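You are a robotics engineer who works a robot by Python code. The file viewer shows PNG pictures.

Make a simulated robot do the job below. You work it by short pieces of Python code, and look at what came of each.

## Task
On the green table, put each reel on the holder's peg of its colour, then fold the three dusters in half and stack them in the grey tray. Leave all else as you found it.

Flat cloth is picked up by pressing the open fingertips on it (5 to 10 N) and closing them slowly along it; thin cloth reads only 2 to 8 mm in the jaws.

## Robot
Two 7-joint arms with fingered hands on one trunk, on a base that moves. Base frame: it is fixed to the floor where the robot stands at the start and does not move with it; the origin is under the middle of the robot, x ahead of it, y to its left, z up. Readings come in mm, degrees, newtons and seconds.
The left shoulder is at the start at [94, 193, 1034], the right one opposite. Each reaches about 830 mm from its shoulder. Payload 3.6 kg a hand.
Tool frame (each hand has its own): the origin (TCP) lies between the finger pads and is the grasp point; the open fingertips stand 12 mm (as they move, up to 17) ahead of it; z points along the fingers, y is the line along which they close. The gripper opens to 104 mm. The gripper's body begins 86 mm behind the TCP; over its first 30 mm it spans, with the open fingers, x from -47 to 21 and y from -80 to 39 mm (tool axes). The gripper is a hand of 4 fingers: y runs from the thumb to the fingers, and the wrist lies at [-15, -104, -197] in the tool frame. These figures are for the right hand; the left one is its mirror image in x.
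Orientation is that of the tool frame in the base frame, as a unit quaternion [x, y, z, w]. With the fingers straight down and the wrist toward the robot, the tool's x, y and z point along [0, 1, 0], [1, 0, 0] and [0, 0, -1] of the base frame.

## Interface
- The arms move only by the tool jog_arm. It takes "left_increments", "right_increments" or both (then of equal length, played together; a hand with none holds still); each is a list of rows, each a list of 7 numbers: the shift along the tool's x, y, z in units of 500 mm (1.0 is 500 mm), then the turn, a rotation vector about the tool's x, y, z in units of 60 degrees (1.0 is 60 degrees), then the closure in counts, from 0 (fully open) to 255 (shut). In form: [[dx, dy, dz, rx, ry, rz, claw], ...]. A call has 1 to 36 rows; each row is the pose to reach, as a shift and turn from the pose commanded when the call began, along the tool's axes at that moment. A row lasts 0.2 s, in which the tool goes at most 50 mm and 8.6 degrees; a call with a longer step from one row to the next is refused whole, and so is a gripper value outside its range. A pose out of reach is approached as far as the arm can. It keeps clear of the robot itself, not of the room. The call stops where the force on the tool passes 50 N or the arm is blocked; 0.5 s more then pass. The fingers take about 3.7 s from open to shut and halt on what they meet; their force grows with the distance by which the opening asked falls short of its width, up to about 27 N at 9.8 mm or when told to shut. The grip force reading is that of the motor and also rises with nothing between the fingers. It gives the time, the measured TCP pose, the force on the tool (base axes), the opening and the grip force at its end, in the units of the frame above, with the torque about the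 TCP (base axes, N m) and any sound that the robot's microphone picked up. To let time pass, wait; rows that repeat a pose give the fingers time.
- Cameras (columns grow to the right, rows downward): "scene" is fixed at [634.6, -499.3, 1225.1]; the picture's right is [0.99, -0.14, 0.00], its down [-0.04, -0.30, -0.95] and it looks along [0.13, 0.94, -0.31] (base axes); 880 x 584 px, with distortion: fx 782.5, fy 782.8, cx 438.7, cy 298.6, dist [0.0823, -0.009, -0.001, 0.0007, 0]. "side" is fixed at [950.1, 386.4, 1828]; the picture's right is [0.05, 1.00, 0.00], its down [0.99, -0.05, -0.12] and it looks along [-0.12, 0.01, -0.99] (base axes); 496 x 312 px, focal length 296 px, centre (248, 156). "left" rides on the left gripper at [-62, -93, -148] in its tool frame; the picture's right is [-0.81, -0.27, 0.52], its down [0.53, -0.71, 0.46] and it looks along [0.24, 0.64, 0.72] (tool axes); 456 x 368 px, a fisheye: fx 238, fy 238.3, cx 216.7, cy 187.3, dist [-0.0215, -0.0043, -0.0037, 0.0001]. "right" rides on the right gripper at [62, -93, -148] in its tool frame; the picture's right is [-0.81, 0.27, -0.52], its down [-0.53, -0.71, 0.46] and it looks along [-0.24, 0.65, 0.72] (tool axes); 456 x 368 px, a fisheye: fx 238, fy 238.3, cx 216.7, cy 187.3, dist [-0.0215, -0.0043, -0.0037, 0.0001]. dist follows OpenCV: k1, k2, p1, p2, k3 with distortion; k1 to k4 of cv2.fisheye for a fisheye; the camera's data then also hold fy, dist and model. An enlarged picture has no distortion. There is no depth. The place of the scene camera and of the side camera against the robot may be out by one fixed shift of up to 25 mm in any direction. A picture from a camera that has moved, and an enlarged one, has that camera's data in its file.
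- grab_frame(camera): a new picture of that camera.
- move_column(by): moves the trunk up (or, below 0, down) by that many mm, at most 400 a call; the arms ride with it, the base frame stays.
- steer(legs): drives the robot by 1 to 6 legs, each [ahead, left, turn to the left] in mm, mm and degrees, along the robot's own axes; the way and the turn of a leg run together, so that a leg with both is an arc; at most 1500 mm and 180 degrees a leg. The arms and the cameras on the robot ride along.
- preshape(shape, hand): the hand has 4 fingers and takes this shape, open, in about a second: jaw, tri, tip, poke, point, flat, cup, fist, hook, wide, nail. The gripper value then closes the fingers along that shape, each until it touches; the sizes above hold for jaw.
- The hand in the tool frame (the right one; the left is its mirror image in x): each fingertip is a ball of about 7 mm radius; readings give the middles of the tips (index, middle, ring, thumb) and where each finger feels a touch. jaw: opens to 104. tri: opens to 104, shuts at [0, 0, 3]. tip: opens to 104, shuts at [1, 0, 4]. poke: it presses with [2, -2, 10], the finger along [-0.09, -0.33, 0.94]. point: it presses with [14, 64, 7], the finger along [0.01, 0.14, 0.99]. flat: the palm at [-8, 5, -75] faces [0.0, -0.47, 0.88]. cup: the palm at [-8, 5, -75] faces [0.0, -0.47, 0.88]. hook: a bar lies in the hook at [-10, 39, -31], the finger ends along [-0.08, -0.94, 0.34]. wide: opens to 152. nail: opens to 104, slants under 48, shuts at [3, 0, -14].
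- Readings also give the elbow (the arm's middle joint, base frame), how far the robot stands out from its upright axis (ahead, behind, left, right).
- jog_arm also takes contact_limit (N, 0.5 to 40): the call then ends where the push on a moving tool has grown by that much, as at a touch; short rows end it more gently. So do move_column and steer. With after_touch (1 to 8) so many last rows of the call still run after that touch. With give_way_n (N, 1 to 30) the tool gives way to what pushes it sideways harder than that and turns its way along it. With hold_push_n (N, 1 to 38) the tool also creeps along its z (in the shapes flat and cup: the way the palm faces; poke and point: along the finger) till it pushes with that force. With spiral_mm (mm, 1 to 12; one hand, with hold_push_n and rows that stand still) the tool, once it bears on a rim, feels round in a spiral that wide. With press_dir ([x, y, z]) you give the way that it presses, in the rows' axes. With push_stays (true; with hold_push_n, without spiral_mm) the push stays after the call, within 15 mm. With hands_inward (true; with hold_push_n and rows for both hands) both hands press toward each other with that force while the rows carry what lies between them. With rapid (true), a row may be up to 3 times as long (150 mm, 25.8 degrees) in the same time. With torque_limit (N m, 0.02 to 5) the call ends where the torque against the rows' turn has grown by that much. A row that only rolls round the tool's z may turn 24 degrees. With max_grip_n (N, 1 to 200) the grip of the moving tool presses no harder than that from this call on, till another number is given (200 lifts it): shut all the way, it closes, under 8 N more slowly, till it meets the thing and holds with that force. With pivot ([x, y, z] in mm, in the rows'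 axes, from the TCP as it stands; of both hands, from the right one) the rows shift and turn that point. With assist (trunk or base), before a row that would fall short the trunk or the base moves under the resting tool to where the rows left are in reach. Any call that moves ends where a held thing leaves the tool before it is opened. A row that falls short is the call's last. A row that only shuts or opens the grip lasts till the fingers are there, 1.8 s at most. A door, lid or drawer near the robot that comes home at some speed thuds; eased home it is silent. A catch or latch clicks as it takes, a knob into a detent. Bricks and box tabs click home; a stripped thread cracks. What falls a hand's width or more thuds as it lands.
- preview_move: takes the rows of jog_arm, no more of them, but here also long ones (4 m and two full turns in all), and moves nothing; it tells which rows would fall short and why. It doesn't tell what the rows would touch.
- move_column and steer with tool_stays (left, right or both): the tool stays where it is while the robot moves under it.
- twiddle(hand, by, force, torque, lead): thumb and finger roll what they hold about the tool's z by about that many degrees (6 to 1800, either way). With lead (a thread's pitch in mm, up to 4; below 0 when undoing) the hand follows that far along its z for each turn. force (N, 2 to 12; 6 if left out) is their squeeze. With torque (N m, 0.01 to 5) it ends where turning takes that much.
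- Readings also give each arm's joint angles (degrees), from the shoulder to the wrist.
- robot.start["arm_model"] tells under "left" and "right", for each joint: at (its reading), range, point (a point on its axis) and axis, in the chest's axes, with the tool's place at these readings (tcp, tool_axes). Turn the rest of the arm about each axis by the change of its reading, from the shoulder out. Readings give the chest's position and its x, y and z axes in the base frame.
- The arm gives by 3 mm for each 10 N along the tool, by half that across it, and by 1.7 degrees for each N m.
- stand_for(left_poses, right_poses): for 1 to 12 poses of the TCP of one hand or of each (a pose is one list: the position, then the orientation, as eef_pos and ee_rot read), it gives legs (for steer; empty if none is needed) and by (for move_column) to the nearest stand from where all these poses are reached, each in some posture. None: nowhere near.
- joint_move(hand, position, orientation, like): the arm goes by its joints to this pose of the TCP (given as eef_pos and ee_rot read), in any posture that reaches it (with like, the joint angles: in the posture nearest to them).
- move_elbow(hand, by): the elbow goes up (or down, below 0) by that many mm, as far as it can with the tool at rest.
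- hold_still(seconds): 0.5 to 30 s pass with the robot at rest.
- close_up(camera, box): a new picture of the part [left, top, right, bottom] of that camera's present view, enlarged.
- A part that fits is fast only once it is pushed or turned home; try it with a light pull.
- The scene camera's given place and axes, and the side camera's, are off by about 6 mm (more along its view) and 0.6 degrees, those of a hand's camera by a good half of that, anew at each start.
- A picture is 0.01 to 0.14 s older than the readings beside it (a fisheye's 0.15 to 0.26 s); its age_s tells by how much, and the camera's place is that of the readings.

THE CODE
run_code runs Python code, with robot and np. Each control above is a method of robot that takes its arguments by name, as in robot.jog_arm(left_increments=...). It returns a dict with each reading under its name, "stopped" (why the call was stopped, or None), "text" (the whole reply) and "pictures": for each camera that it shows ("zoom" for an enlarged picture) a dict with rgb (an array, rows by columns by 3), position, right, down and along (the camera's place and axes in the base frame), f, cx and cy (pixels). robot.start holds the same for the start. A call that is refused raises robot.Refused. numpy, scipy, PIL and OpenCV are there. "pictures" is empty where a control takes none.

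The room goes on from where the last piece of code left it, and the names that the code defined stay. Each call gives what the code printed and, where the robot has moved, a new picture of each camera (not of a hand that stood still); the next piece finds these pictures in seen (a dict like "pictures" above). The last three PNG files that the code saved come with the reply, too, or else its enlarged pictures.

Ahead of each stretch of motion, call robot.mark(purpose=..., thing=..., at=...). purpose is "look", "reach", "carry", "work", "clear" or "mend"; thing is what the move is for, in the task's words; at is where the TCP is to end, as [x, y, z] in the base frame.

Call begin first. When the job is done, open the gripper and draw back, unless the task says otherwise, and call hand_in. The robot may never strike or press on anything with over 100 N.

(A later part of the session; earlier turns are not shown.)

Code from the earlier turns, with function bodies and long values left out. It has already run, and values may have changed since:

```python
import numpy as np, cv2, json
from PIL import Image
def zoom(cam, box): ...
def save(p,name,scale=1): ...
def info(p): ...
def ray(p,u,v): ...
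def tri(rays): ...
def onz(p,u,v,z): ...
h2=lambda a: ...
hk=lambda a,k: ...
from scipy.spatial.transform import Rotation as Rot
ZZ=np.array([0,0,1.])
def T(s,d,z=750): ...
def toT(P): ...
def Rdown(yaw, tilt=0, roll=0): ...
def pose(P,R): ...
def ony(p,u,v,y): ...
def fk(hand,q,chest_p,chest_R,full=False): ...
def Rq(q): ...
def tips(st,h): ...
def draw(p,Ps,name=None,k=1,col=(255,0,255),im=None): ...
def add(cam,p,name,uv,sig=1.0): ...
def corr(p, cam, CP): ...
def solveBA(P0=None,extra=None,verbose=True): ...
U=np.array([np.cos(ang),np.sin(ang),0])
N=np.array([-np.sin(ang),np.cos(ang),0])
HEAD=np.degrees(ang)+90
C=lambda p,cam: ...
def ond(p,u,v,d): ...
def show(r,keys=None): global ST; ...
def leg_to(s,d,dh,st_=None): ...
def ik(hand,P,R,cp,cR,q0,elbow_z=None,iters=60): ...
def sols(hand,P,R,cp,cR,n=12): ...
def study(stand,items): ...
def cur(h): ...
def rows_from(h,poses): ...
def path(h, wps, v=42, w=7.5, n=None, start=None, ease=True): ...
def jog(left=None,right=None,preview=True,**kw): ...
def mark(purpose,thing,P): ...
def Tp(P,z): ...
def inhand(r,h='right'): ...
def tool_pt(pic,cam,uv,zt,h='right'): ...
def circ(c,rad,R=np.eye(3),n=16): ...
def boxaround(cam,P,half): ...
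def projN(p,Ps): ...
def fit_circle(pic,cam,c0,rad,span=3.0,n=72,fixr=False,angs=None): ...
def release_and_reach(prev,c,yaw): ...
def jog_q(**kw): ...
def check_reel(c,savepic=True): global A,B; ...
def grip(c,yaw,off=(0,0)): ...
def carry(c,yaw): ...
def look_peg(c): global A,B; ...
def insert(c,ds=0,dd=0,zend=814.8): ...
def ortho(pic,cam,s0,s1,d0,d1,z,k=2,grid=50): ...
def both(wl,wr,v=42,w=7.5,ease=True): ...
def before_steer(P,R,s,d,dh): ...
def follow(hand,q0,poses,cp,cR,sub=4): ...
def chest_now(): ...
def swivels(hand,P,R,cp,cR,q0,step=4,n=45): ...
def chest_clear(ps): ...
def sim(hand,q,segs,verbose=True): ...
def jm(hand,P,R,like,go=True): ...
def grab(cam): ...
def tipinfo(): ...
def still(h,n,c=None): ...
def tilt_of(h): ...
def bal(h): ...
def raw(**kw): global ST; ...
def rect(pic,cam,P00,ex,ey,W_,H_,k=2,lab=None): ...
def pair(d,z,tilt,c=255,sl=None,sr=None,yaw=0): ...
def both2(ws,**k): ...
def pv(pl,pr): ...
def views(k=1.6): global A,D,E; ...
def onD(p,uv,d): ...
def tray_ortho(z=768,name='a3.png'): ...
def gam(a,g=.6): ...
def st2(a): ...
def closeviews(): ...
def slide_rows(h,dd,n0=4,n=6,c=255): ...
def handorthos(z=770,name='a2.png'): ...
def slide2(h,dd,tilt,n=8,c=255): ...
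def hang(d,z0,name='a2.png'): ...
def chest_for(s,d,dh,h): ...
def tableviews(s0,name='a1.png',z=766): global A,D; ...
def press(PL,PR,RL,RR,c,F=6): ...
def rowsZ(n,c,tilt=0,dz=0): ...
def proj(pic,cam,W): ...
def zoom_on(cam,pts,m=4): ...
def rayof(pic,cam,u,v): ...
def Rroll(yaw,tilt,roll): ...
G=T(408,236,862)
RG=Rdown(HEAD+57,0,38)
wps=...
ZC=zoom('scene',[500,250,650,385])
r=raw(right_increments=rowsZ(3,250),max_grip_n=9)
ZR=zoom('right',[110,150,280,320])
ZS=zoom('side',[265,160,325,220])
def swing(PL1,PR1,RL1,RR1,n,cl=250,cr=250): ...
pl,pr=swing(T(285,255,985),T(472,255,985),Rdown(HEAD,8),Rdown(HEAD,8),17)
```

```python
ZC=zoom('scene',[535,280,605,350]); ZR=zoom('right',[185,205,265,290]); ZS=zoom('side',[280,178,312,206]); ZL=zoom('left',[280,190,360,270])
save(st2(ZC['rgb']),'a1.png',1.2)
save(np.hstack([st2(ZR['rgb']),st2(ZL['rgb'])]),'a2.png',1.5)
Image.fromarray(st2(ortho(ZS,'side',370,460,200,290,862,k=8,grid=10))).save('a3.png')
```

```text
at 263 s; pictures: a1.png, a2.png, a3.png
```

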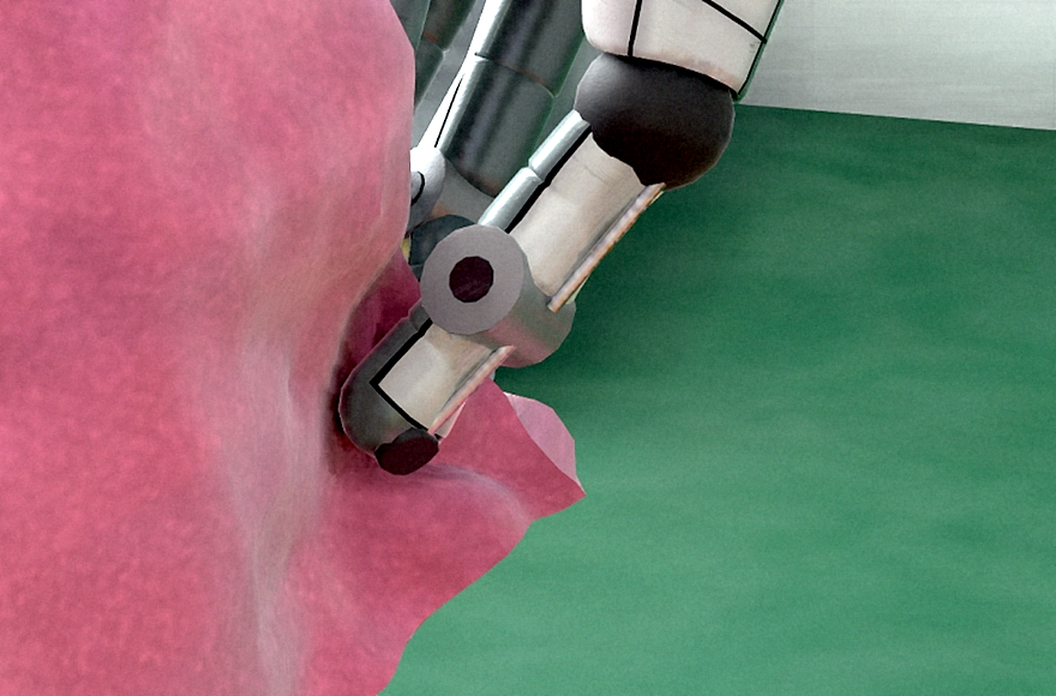

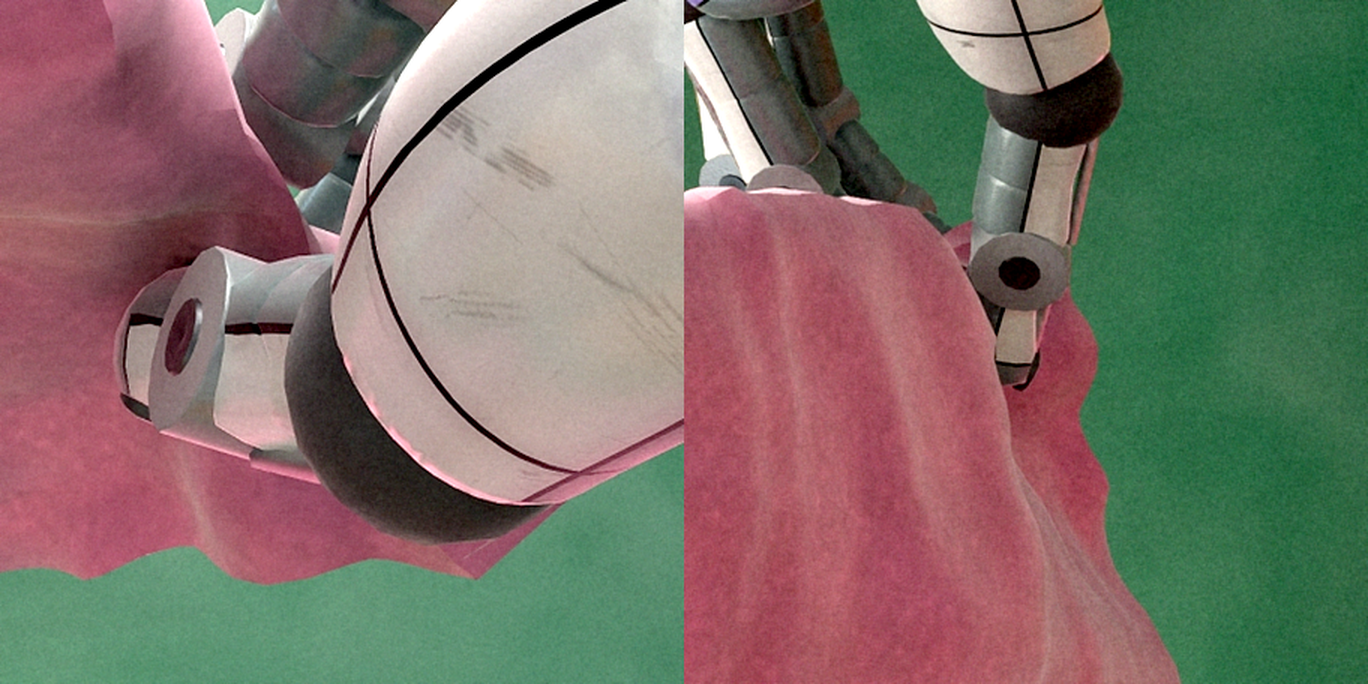

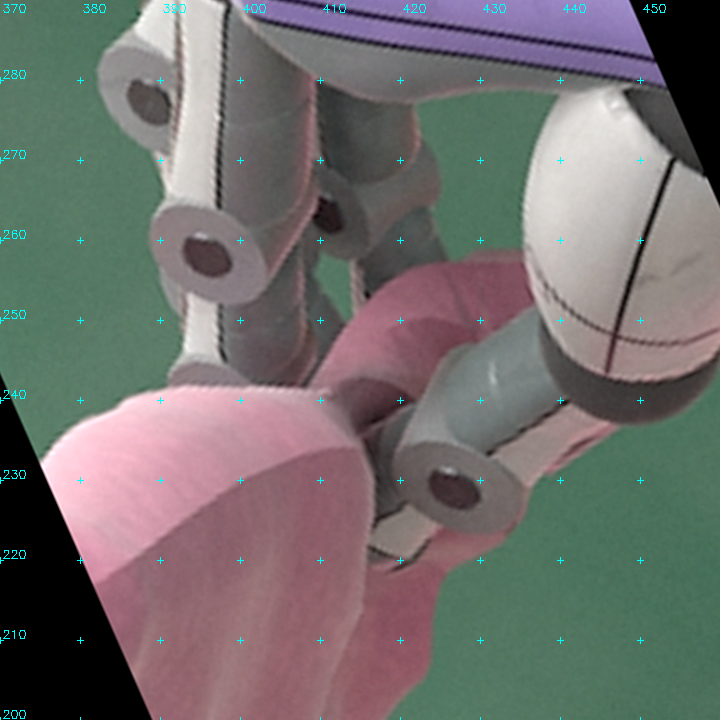

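```python
r=raw(right_increments=rowsZ(2,255),max_grip_n=9); tipinfo()
if r['right_gripper_force']>5 and not r['stopped']:
    mark('carry','pink duster',T(472,255,985))
    pl,pr=swing(T(285,255,985),T(472,255,985),Rdown(HEAD,8),Rdown(HEAD,8),17,250,255)
    r=jog_q(left=pl,right=pr); tipinfo()
```

```text
right T [408.7 236.6 861.3] F [-1.0, -1.6, -1.5] w 0.0 gf 9.8 bal 0.274 tilt [ 0.  37.8] stop: None
left tips [[-5.5, 9.9, 4.3], [10.7, 9.1, 2.8], [27.0, 6.1, 0.0], [-1.4, -3.7, 0.7]] touch None tq [0.01, -0.03, -0.04] meanF [-0.28, 0.1, -0.29]
right tips [[4.6, 4.3, 4.1], [-10.5, 3.4, 3.9], [-28.2, -0.7, 0.9], [-0.4, -9.4, 2.7]] touch None tq [0.17, 0.09, -0.2] meanF [-0.94, -1.36, -1.38]
left T [285.4 255.  984.9] F [-0.1, -0.1, 0.0] w 5.3 gf 7.6 elb [ -16.  153. 1180.] stop: None []
right T [472.  255.8 985.7] F [0.1, -0.2, -0.1] w 0.0 gf 9.6 elb [ 669.  -98. 1193.] stop: None []
left tips [[-5.5, 9.9, 4.3], [10.7, 9.1, 2.8], [27.0, 6.1, 0.0], [-1.4, -3.7, 0.7]] touch None tq [0.02, -0.02, 0.0] meanF None
right tips [[6.6, 2.4, 4.0], [-10.6, 2.5, 2.4], [-28.2, -0.7, 0.9], [0.4, -8.9, 2.9]] touch None tq [0.02, 0.02, 0.02] meanF None
at 268 s; pictures: scene, right, left, side
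```

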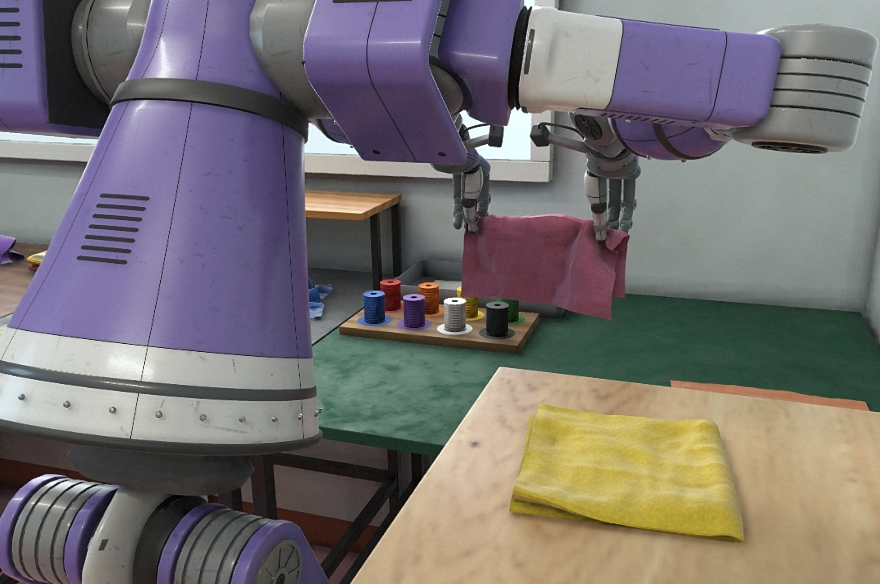

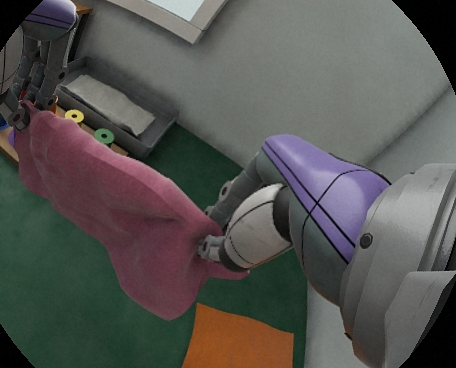

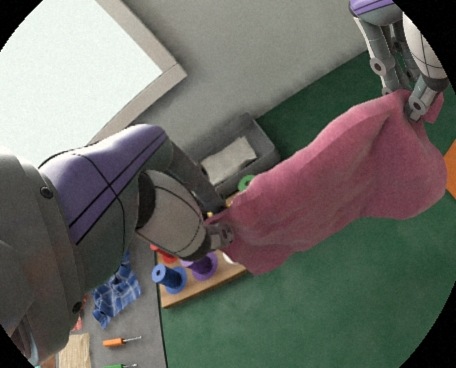

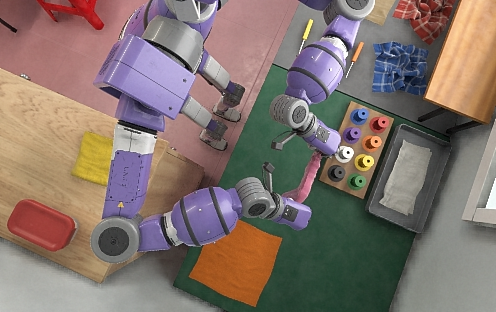

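```python
ZC=zoom('scene',[450,200,645,335]); save(st2(ZC['rgb']),'a1.png',1.6)
ZS=zoom('side',[270,135,340,215]); Image.fromarray(st2(ortho(ZS,'side',240,540,170,330,930,k=4,grid=20))).save('a3.png')
Image.fromarray(st2(rect(ZC,'scene',T(240,258,1020),U,-ZZ,300,190,4,(240,1,1020,-1)))).save('a2.png')
```

```text
at 269 s; pictures: a1.png, a3.png, a2.png
```

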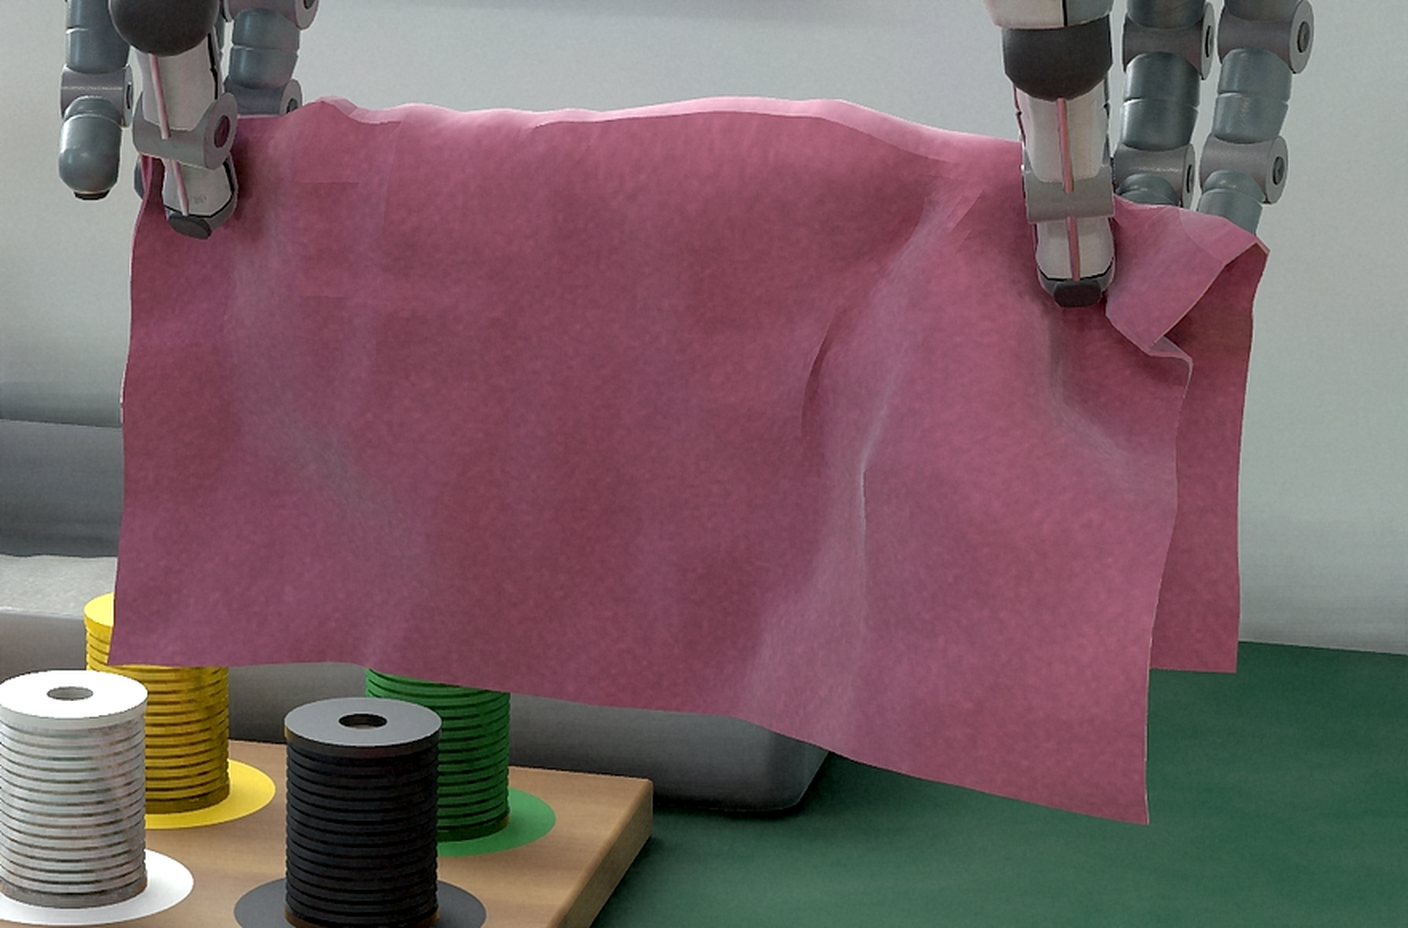

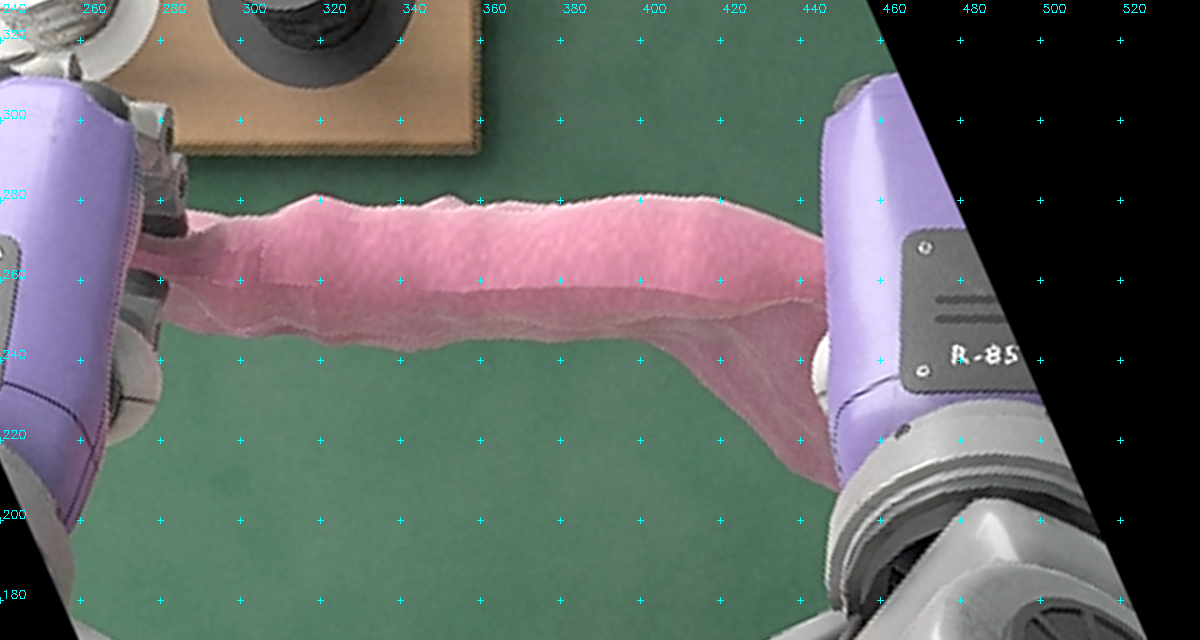

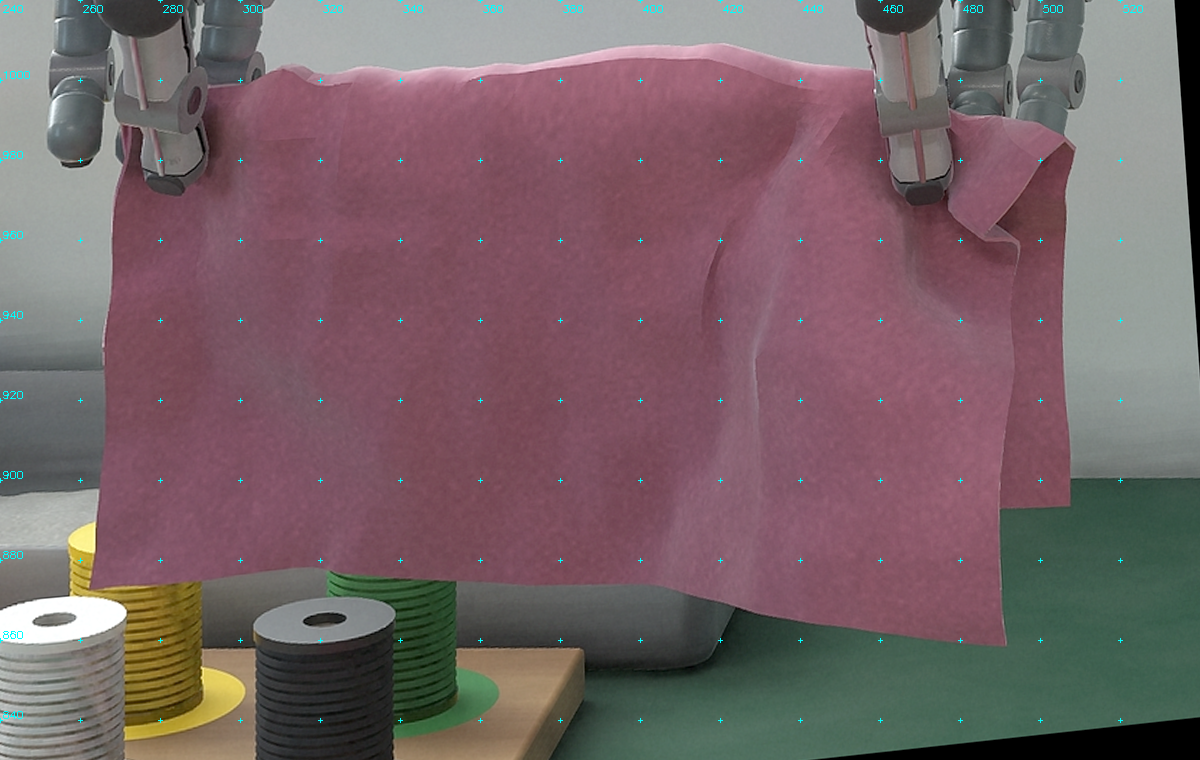

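```python
SL,SR=97,288
YR=16
def pair2(d,z,tilt,cl=250,cr=255,sl=None,sr=None,yr=None,yl=0,dzr=0,ddr=0):
    return (T(sl or SL,d,z),Rdown(HEAD+yl,tilt),cl),(T(sr or SR,d+ddr,z+dzr),Rdown(HEAD+(YR if yr is None else yr),tilt),cr)
mark('carry','pink duster',T(SR,430,985))
pl,pr=both2([pair2(330,988,11,sl=180,sr=369,yr=9),pair2(430,985,15)],v=26,w=5); print(len(pl))
r=jog_q(left=pl,right=pr); tipinfo()
```

```text
12
left T [ 97.5 430.  984.4] F [0.7, -0.8, -0.1] w 5.3 gf 7.3 elb [-158.  122. 1191.] stop: None []
right T [287.8 428.9 984.4] F [-0.5, 0.1, 0.0] w 0.0 gf 9.1 elb [ 541.   76. 1130.] stop: None []
left tips [[-5.5, 9.9, 4.3], [10.7, 9.1, 2.8], [27.0, 6.1, 0.0], [-1.4, -3.7, 0.7]] touch None tq [0.06, 0.0, 0.03] meanF None
right tips [[6.6, 2.4, 4.0], [-10.6, 2.5, 2.4], [-28.2, -0.7, 0.9], [0.4, -8.9, 2.9]] touch None tq [0.0, -0.01, 0.0] meanF None
at 272 s; pictures: scene, right, left, side
```

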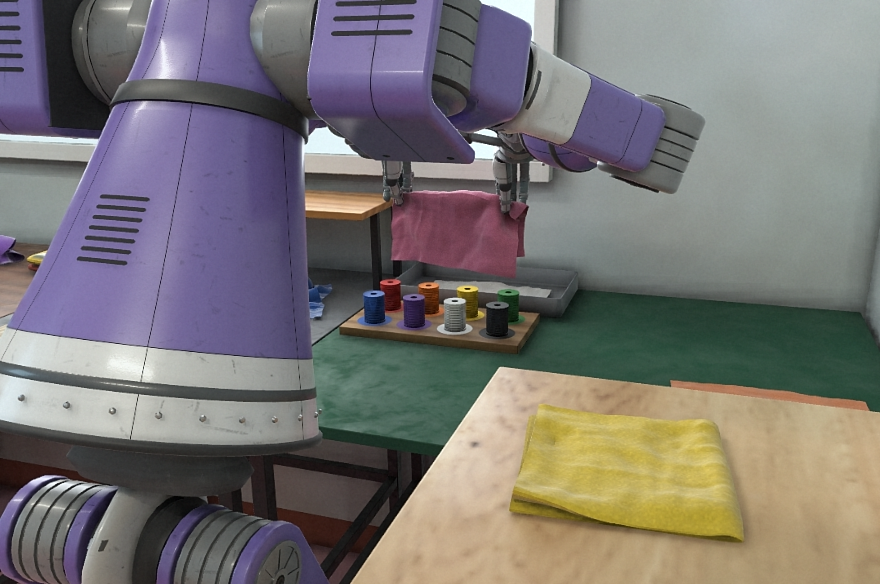

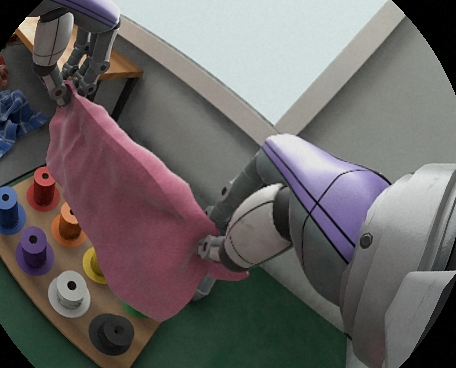

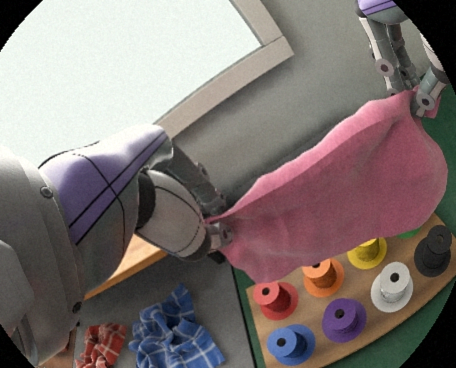

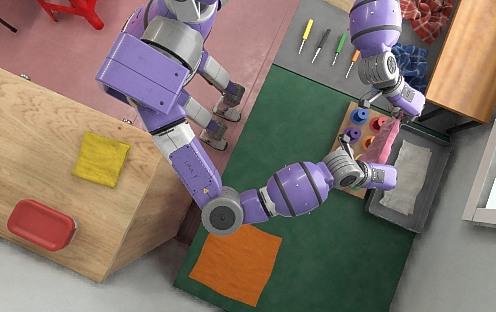

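```python
ZS=zoom('side',[320,110,420,210]); Image.fromarray(st2(ortho(ZS,'side',40,360,320,520,900,k=3.5,grid=20))).save('a3.png')
A=grab('right'); D=grab('left'); save(np.hstack([D['rgb'],A['rgb']]),'a1.png',1.6)
ZC=zoom('scene',[340,170,560,330]); save(st2(ZC['rgb']),'a2.png',1.4)
```

```text
at 272 s; pictures: a3.png, a1.png, a2.png
```

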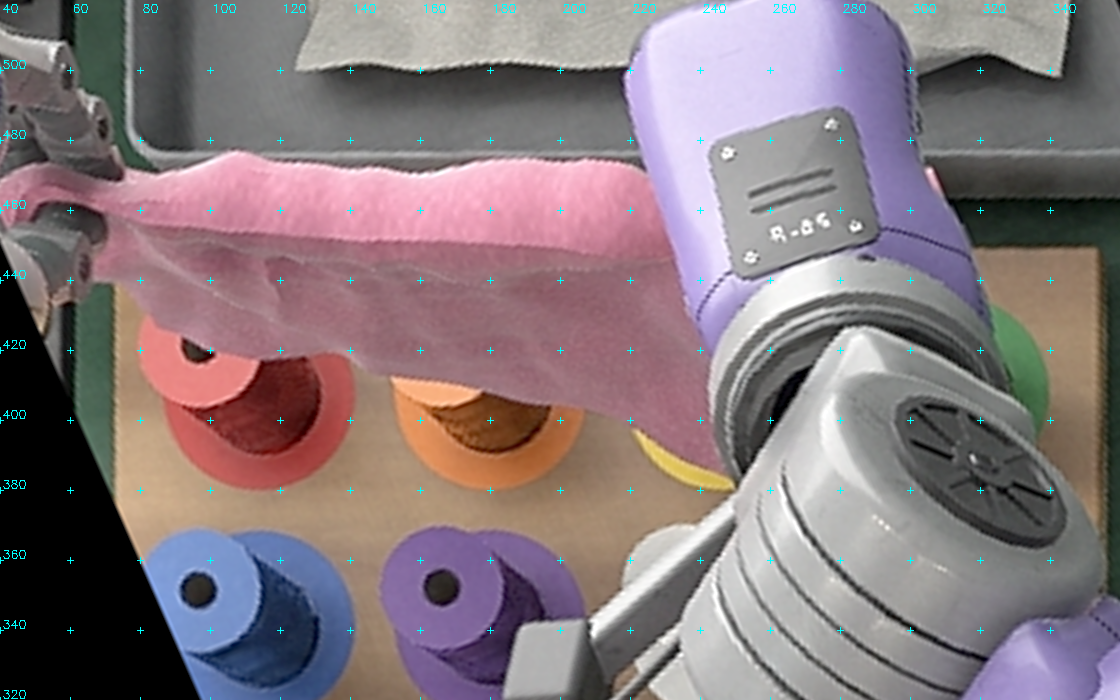

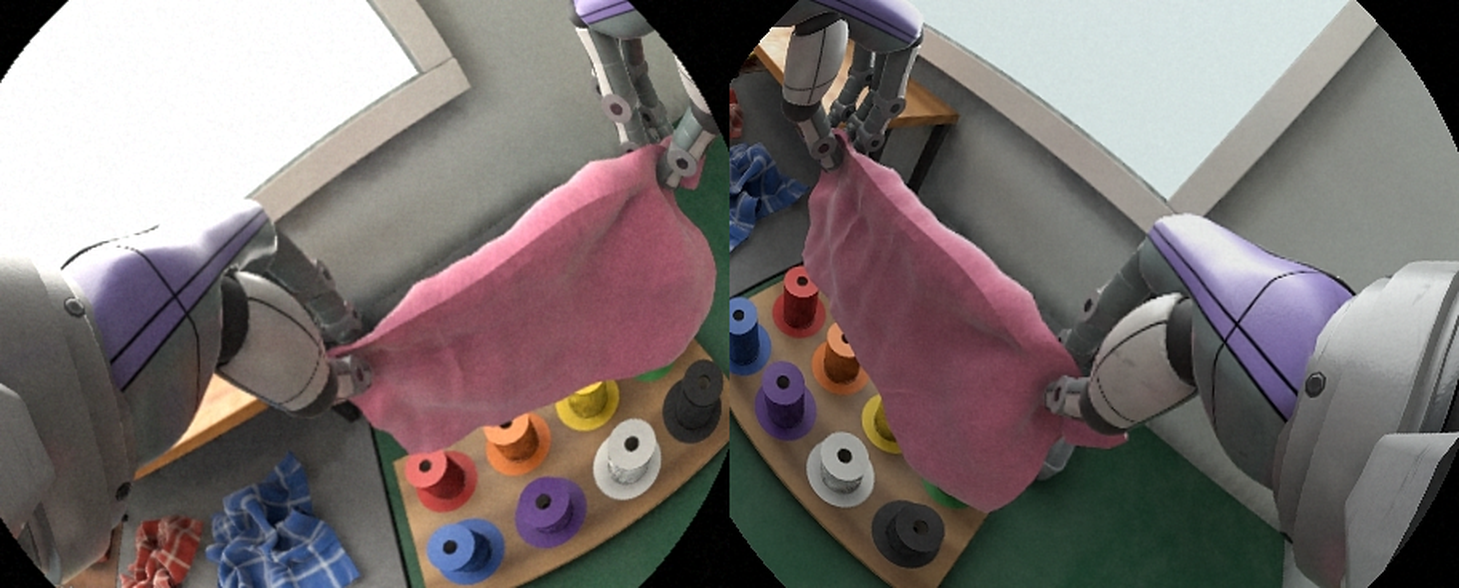

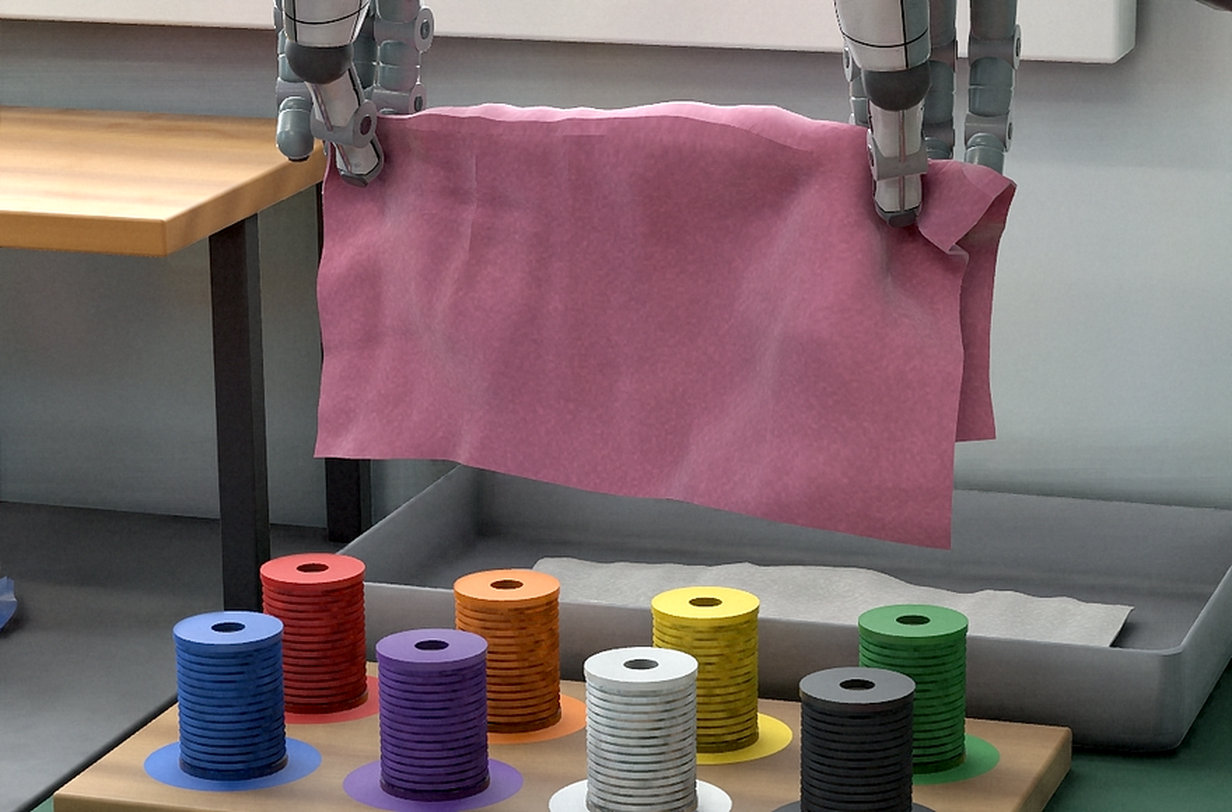

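```python
P,e=tri([rayof(ZC,'scene',950/1.4,548/1.4),ray(C(A,'right'),1000/1.6-456,510/1.6)]); print('near-right corner',toT(P),e)
mark('carry','pink duster',T(SR,645,925))
r=robot.move_column(by=-260,tool_stays='both'); show(r); tipinfo()
pl,pr=both2([pair2(555,966,30),pair2(645,925,42)],v=24,w=5); print(len(pl)); pv(pl,pr)
```

```text
near-right corner [317.8 404.6 867.9] [4.3, 4.3]
stopped: None clock 276.7
left T [ 97.6 429.6 985.9] F [0.6, -0.5, 0.0] w 5.3 gf 8.0 elbowT [-163.7  166.5 1045. ] q [143.8, 34.0, -75.4, 100.0, 58.4, -88.3, 63.3]
right T [288.  428.8 985.3] F [-0.4, -0.1, 0.3] w 0.0 gf 8.8 elbowT [538.6 154.4 980. ] q [127.9, 36.4, -53.5, 99.1, 60.0, -85.0, 36.4]
baseT [ 172.  -215.8] -1.4 chestT [ 174.3 -119.5  982.8] bow 39.5 out [680.0, 300.0, 410.0, 440.0] travel [-201.0, 335.0]
left tips [[-5.5, 9.9, 4.3], [10.7, 9.1, 2.8], [27.0, 6.1, 0.0], [-1.4, -3.7, 0.7]] touch None tq [0.01, -0.01, 0.01] meanF None
right tips [[6.6, 2.4, 4.0], [-10.6, 2.5, 2.4], [-28.2, -0.7, 0.9], [0.4, -8.9, 2.9]] touch None tq [-0.02, 0.01, 0.01] meanF None
12
every row is in reach
at 277 s; pictures: scene, side
```

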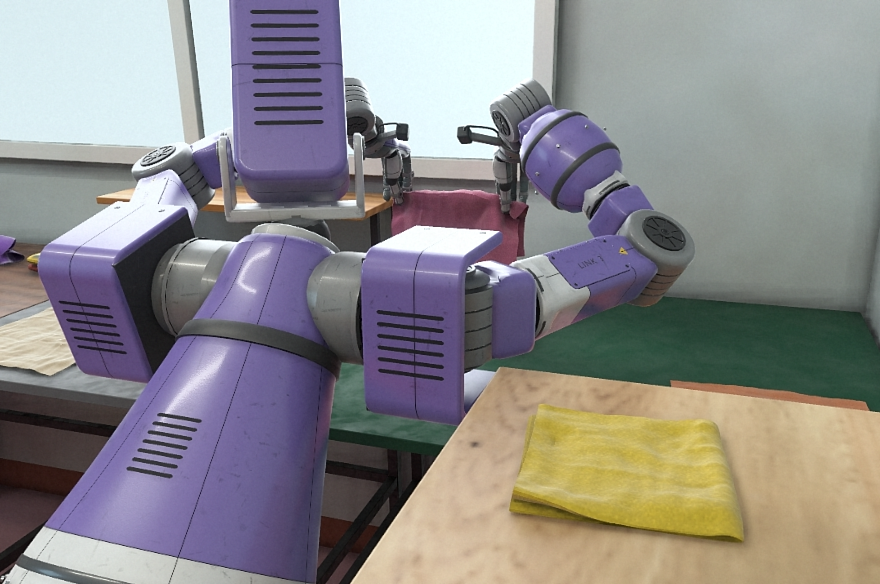

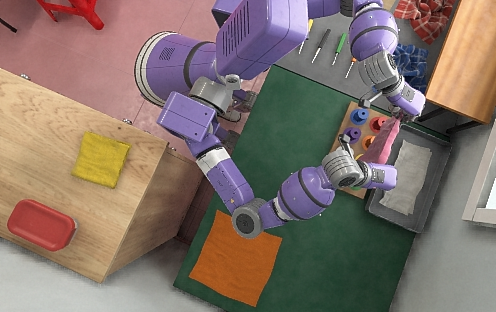

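```python
pl,pr=both2([pair2(555,966,30),pair2(650,920,42)],v=24,w=5)
r=jog_q(left=pl,right=pr); tipinfo()
```

```text
left T [ 96.9 650.8 918.4] F [1.7, -1.1, -0.4] w 5.3 gf 7.3 elb [-84. 206. 969.] stop: None []
right T [288.1 650.2 918.5] F [0.0, -0.2, 0.7] w 0.0 gf 9.3 elb [455. 189. 923.] stop: None []
left tips [[-6.6, 9.1, 3.4], [10.7, 9.1, 2.8], [27.0, 6.1, 0.0], [-1.4, -3.7, 0.7]] touch None tq [0.07, -0.03, 0.13] meanF None
right tips [[6.6, 2.4, 4.0], [-10.6, 2.5, 2.4], [-28.2, -0.7, 0.9], [0.4, -8.9, 2.9]] touch None tq [-0.11, 0.05, 0.13] meanF None
at 280 s; pictures: scene, right, left, side
```

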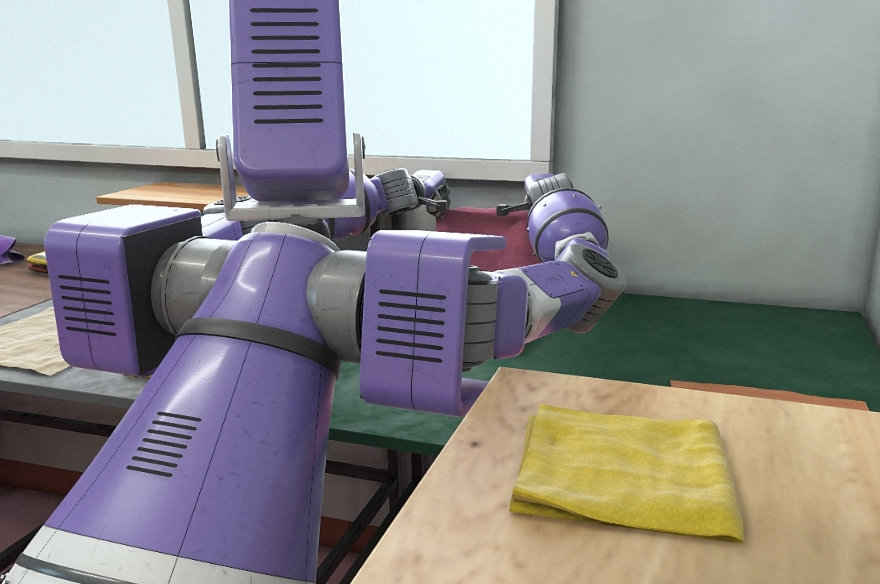

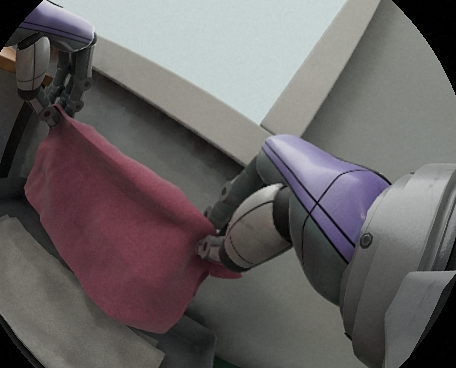

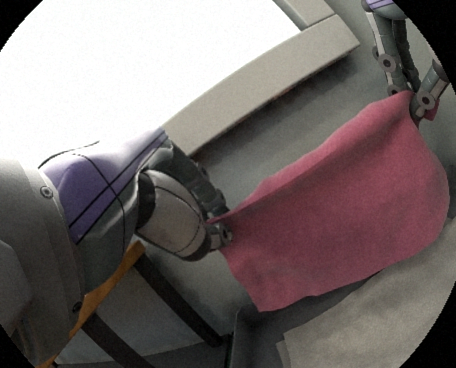

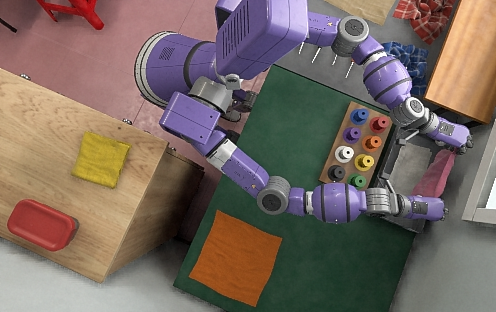

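```python
A=grab('right'); D=grab('left')
Aw=zoom('right',[20,60,270,368]); Dw=zoom('left',[190,60,456,368])
save(np.hstack([st2(Dw['rgb']),st2(Aw['rgb'])]),'a1.png',1.6)
E=zoom('side',[362,118,458,240]); save(st2(E['rgb']),'a2.png',2.4)
hang(670,930,'a3.png')
```

```text
at 281 s; pictures: a1.png, a2.png, a3.png
```

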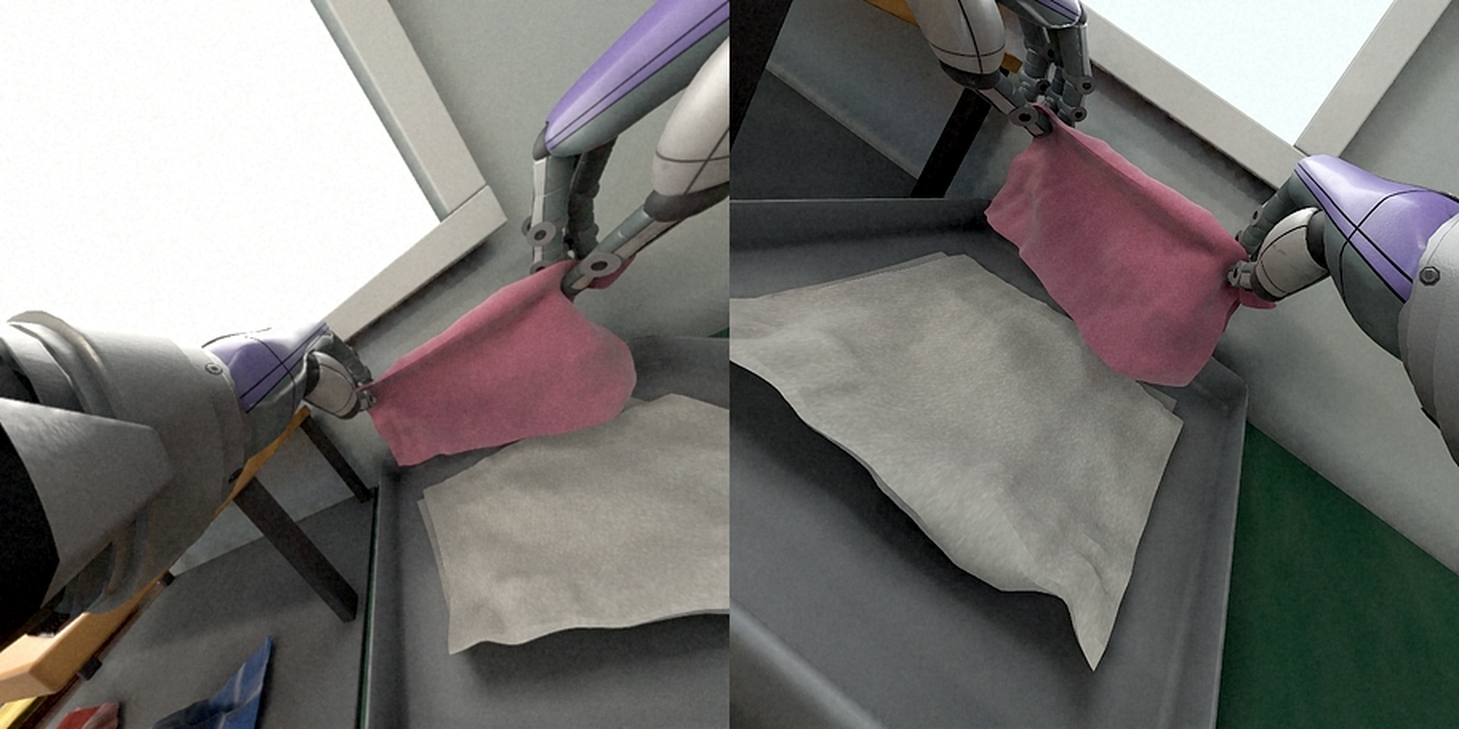

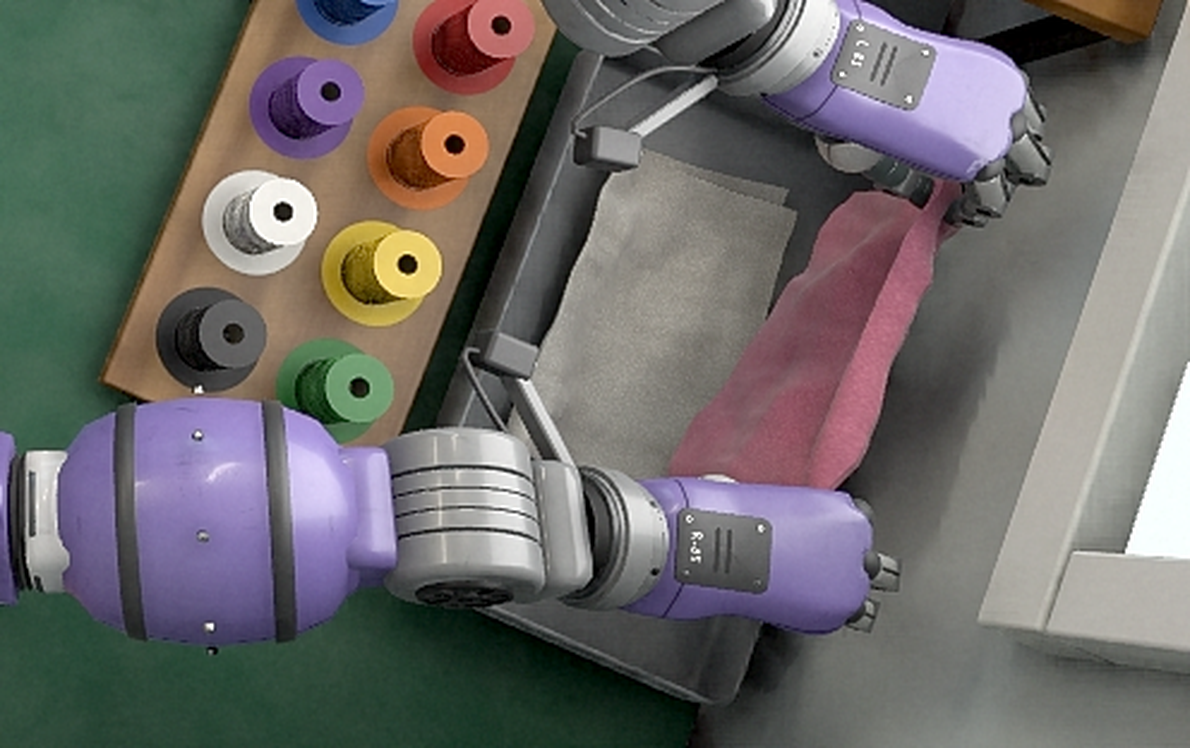

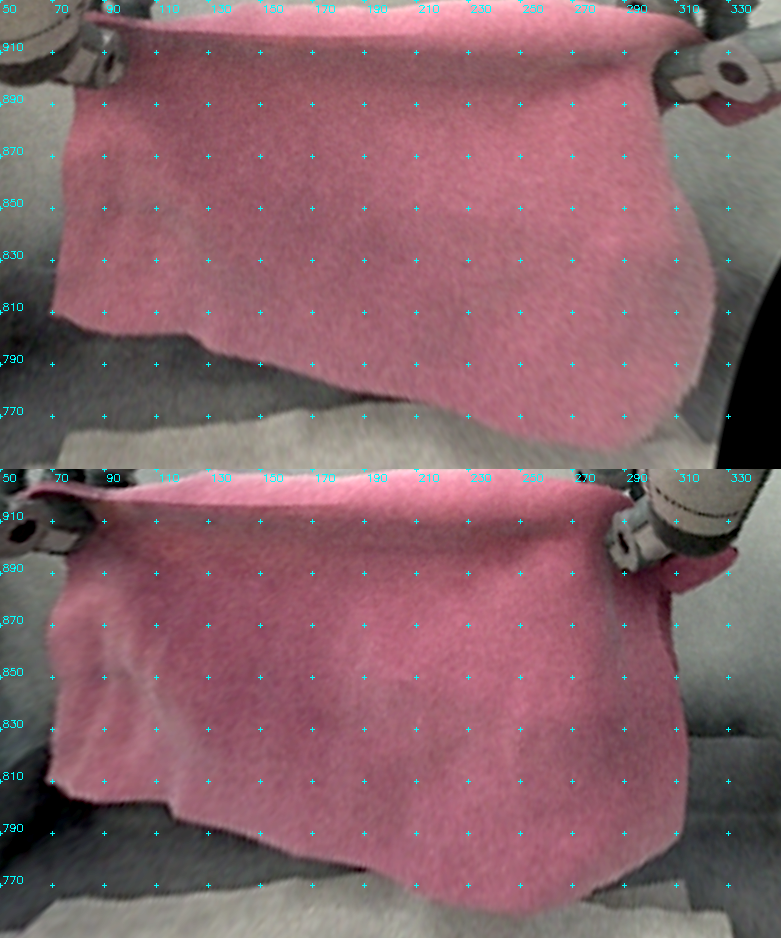

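```python
for h in ('left','right'): print(h,toT(cur(h)[0]),ST[h+'_gripper_width'],ST[h+'_gripper_force'])
A=grab('right'); D=grab('left')
cl=np.array(C(D,'left')['position']); cr_=np.array(C(A,'right')['position']); print(toT(cl),toT(cr_))
def fromrect(c,s,z,d=670):
    v=T(s,d,z)-c; return c,v/np.linalg.norm(v)
for nm,a,b in [('left corner',(70,808),(68,809)),('kink',(123,801),(115,801)),('bow',(285,757),(247,758)),('right corner',(318,783),(313,787))]:
    P,e=tri([fromrect(cl,*a),fromrect(cr_,*b)]); print(nm,toT(P),e)
E=zoom('side',[385,140,450,215])
Image.fromarray(st2(ortho(E,'side',40,360,570,760,805,k=4,grid=20))).save('a2.png')
ZR=zoom('right',[70,220,250,350]); ZL=zoom('left',[340,120,456,290])
save(np.hstack([st2(ZL['rgb']),st2(ZR['rgb'])]),'a1.png',1.6)
```

```text
left [ 96.9 650.8 918.4] 5.3 7.3
right [288.1 650.2 918.5] 0.0 9.3
[157.9 480.7 964.4] [275.2 469.3 972.2]
left corner [ 72.  665.8 811.9] [0.4, 0.4]
kink [125.4 657.  812.1] [0.1, 0.1]
bow [253.6 623.2 808.2] [0.1, 0.1]
right corner [311.9 663.7 791. ] [1.4, 1.4]
at 281 s; pictures: a2.png, a1.png
```

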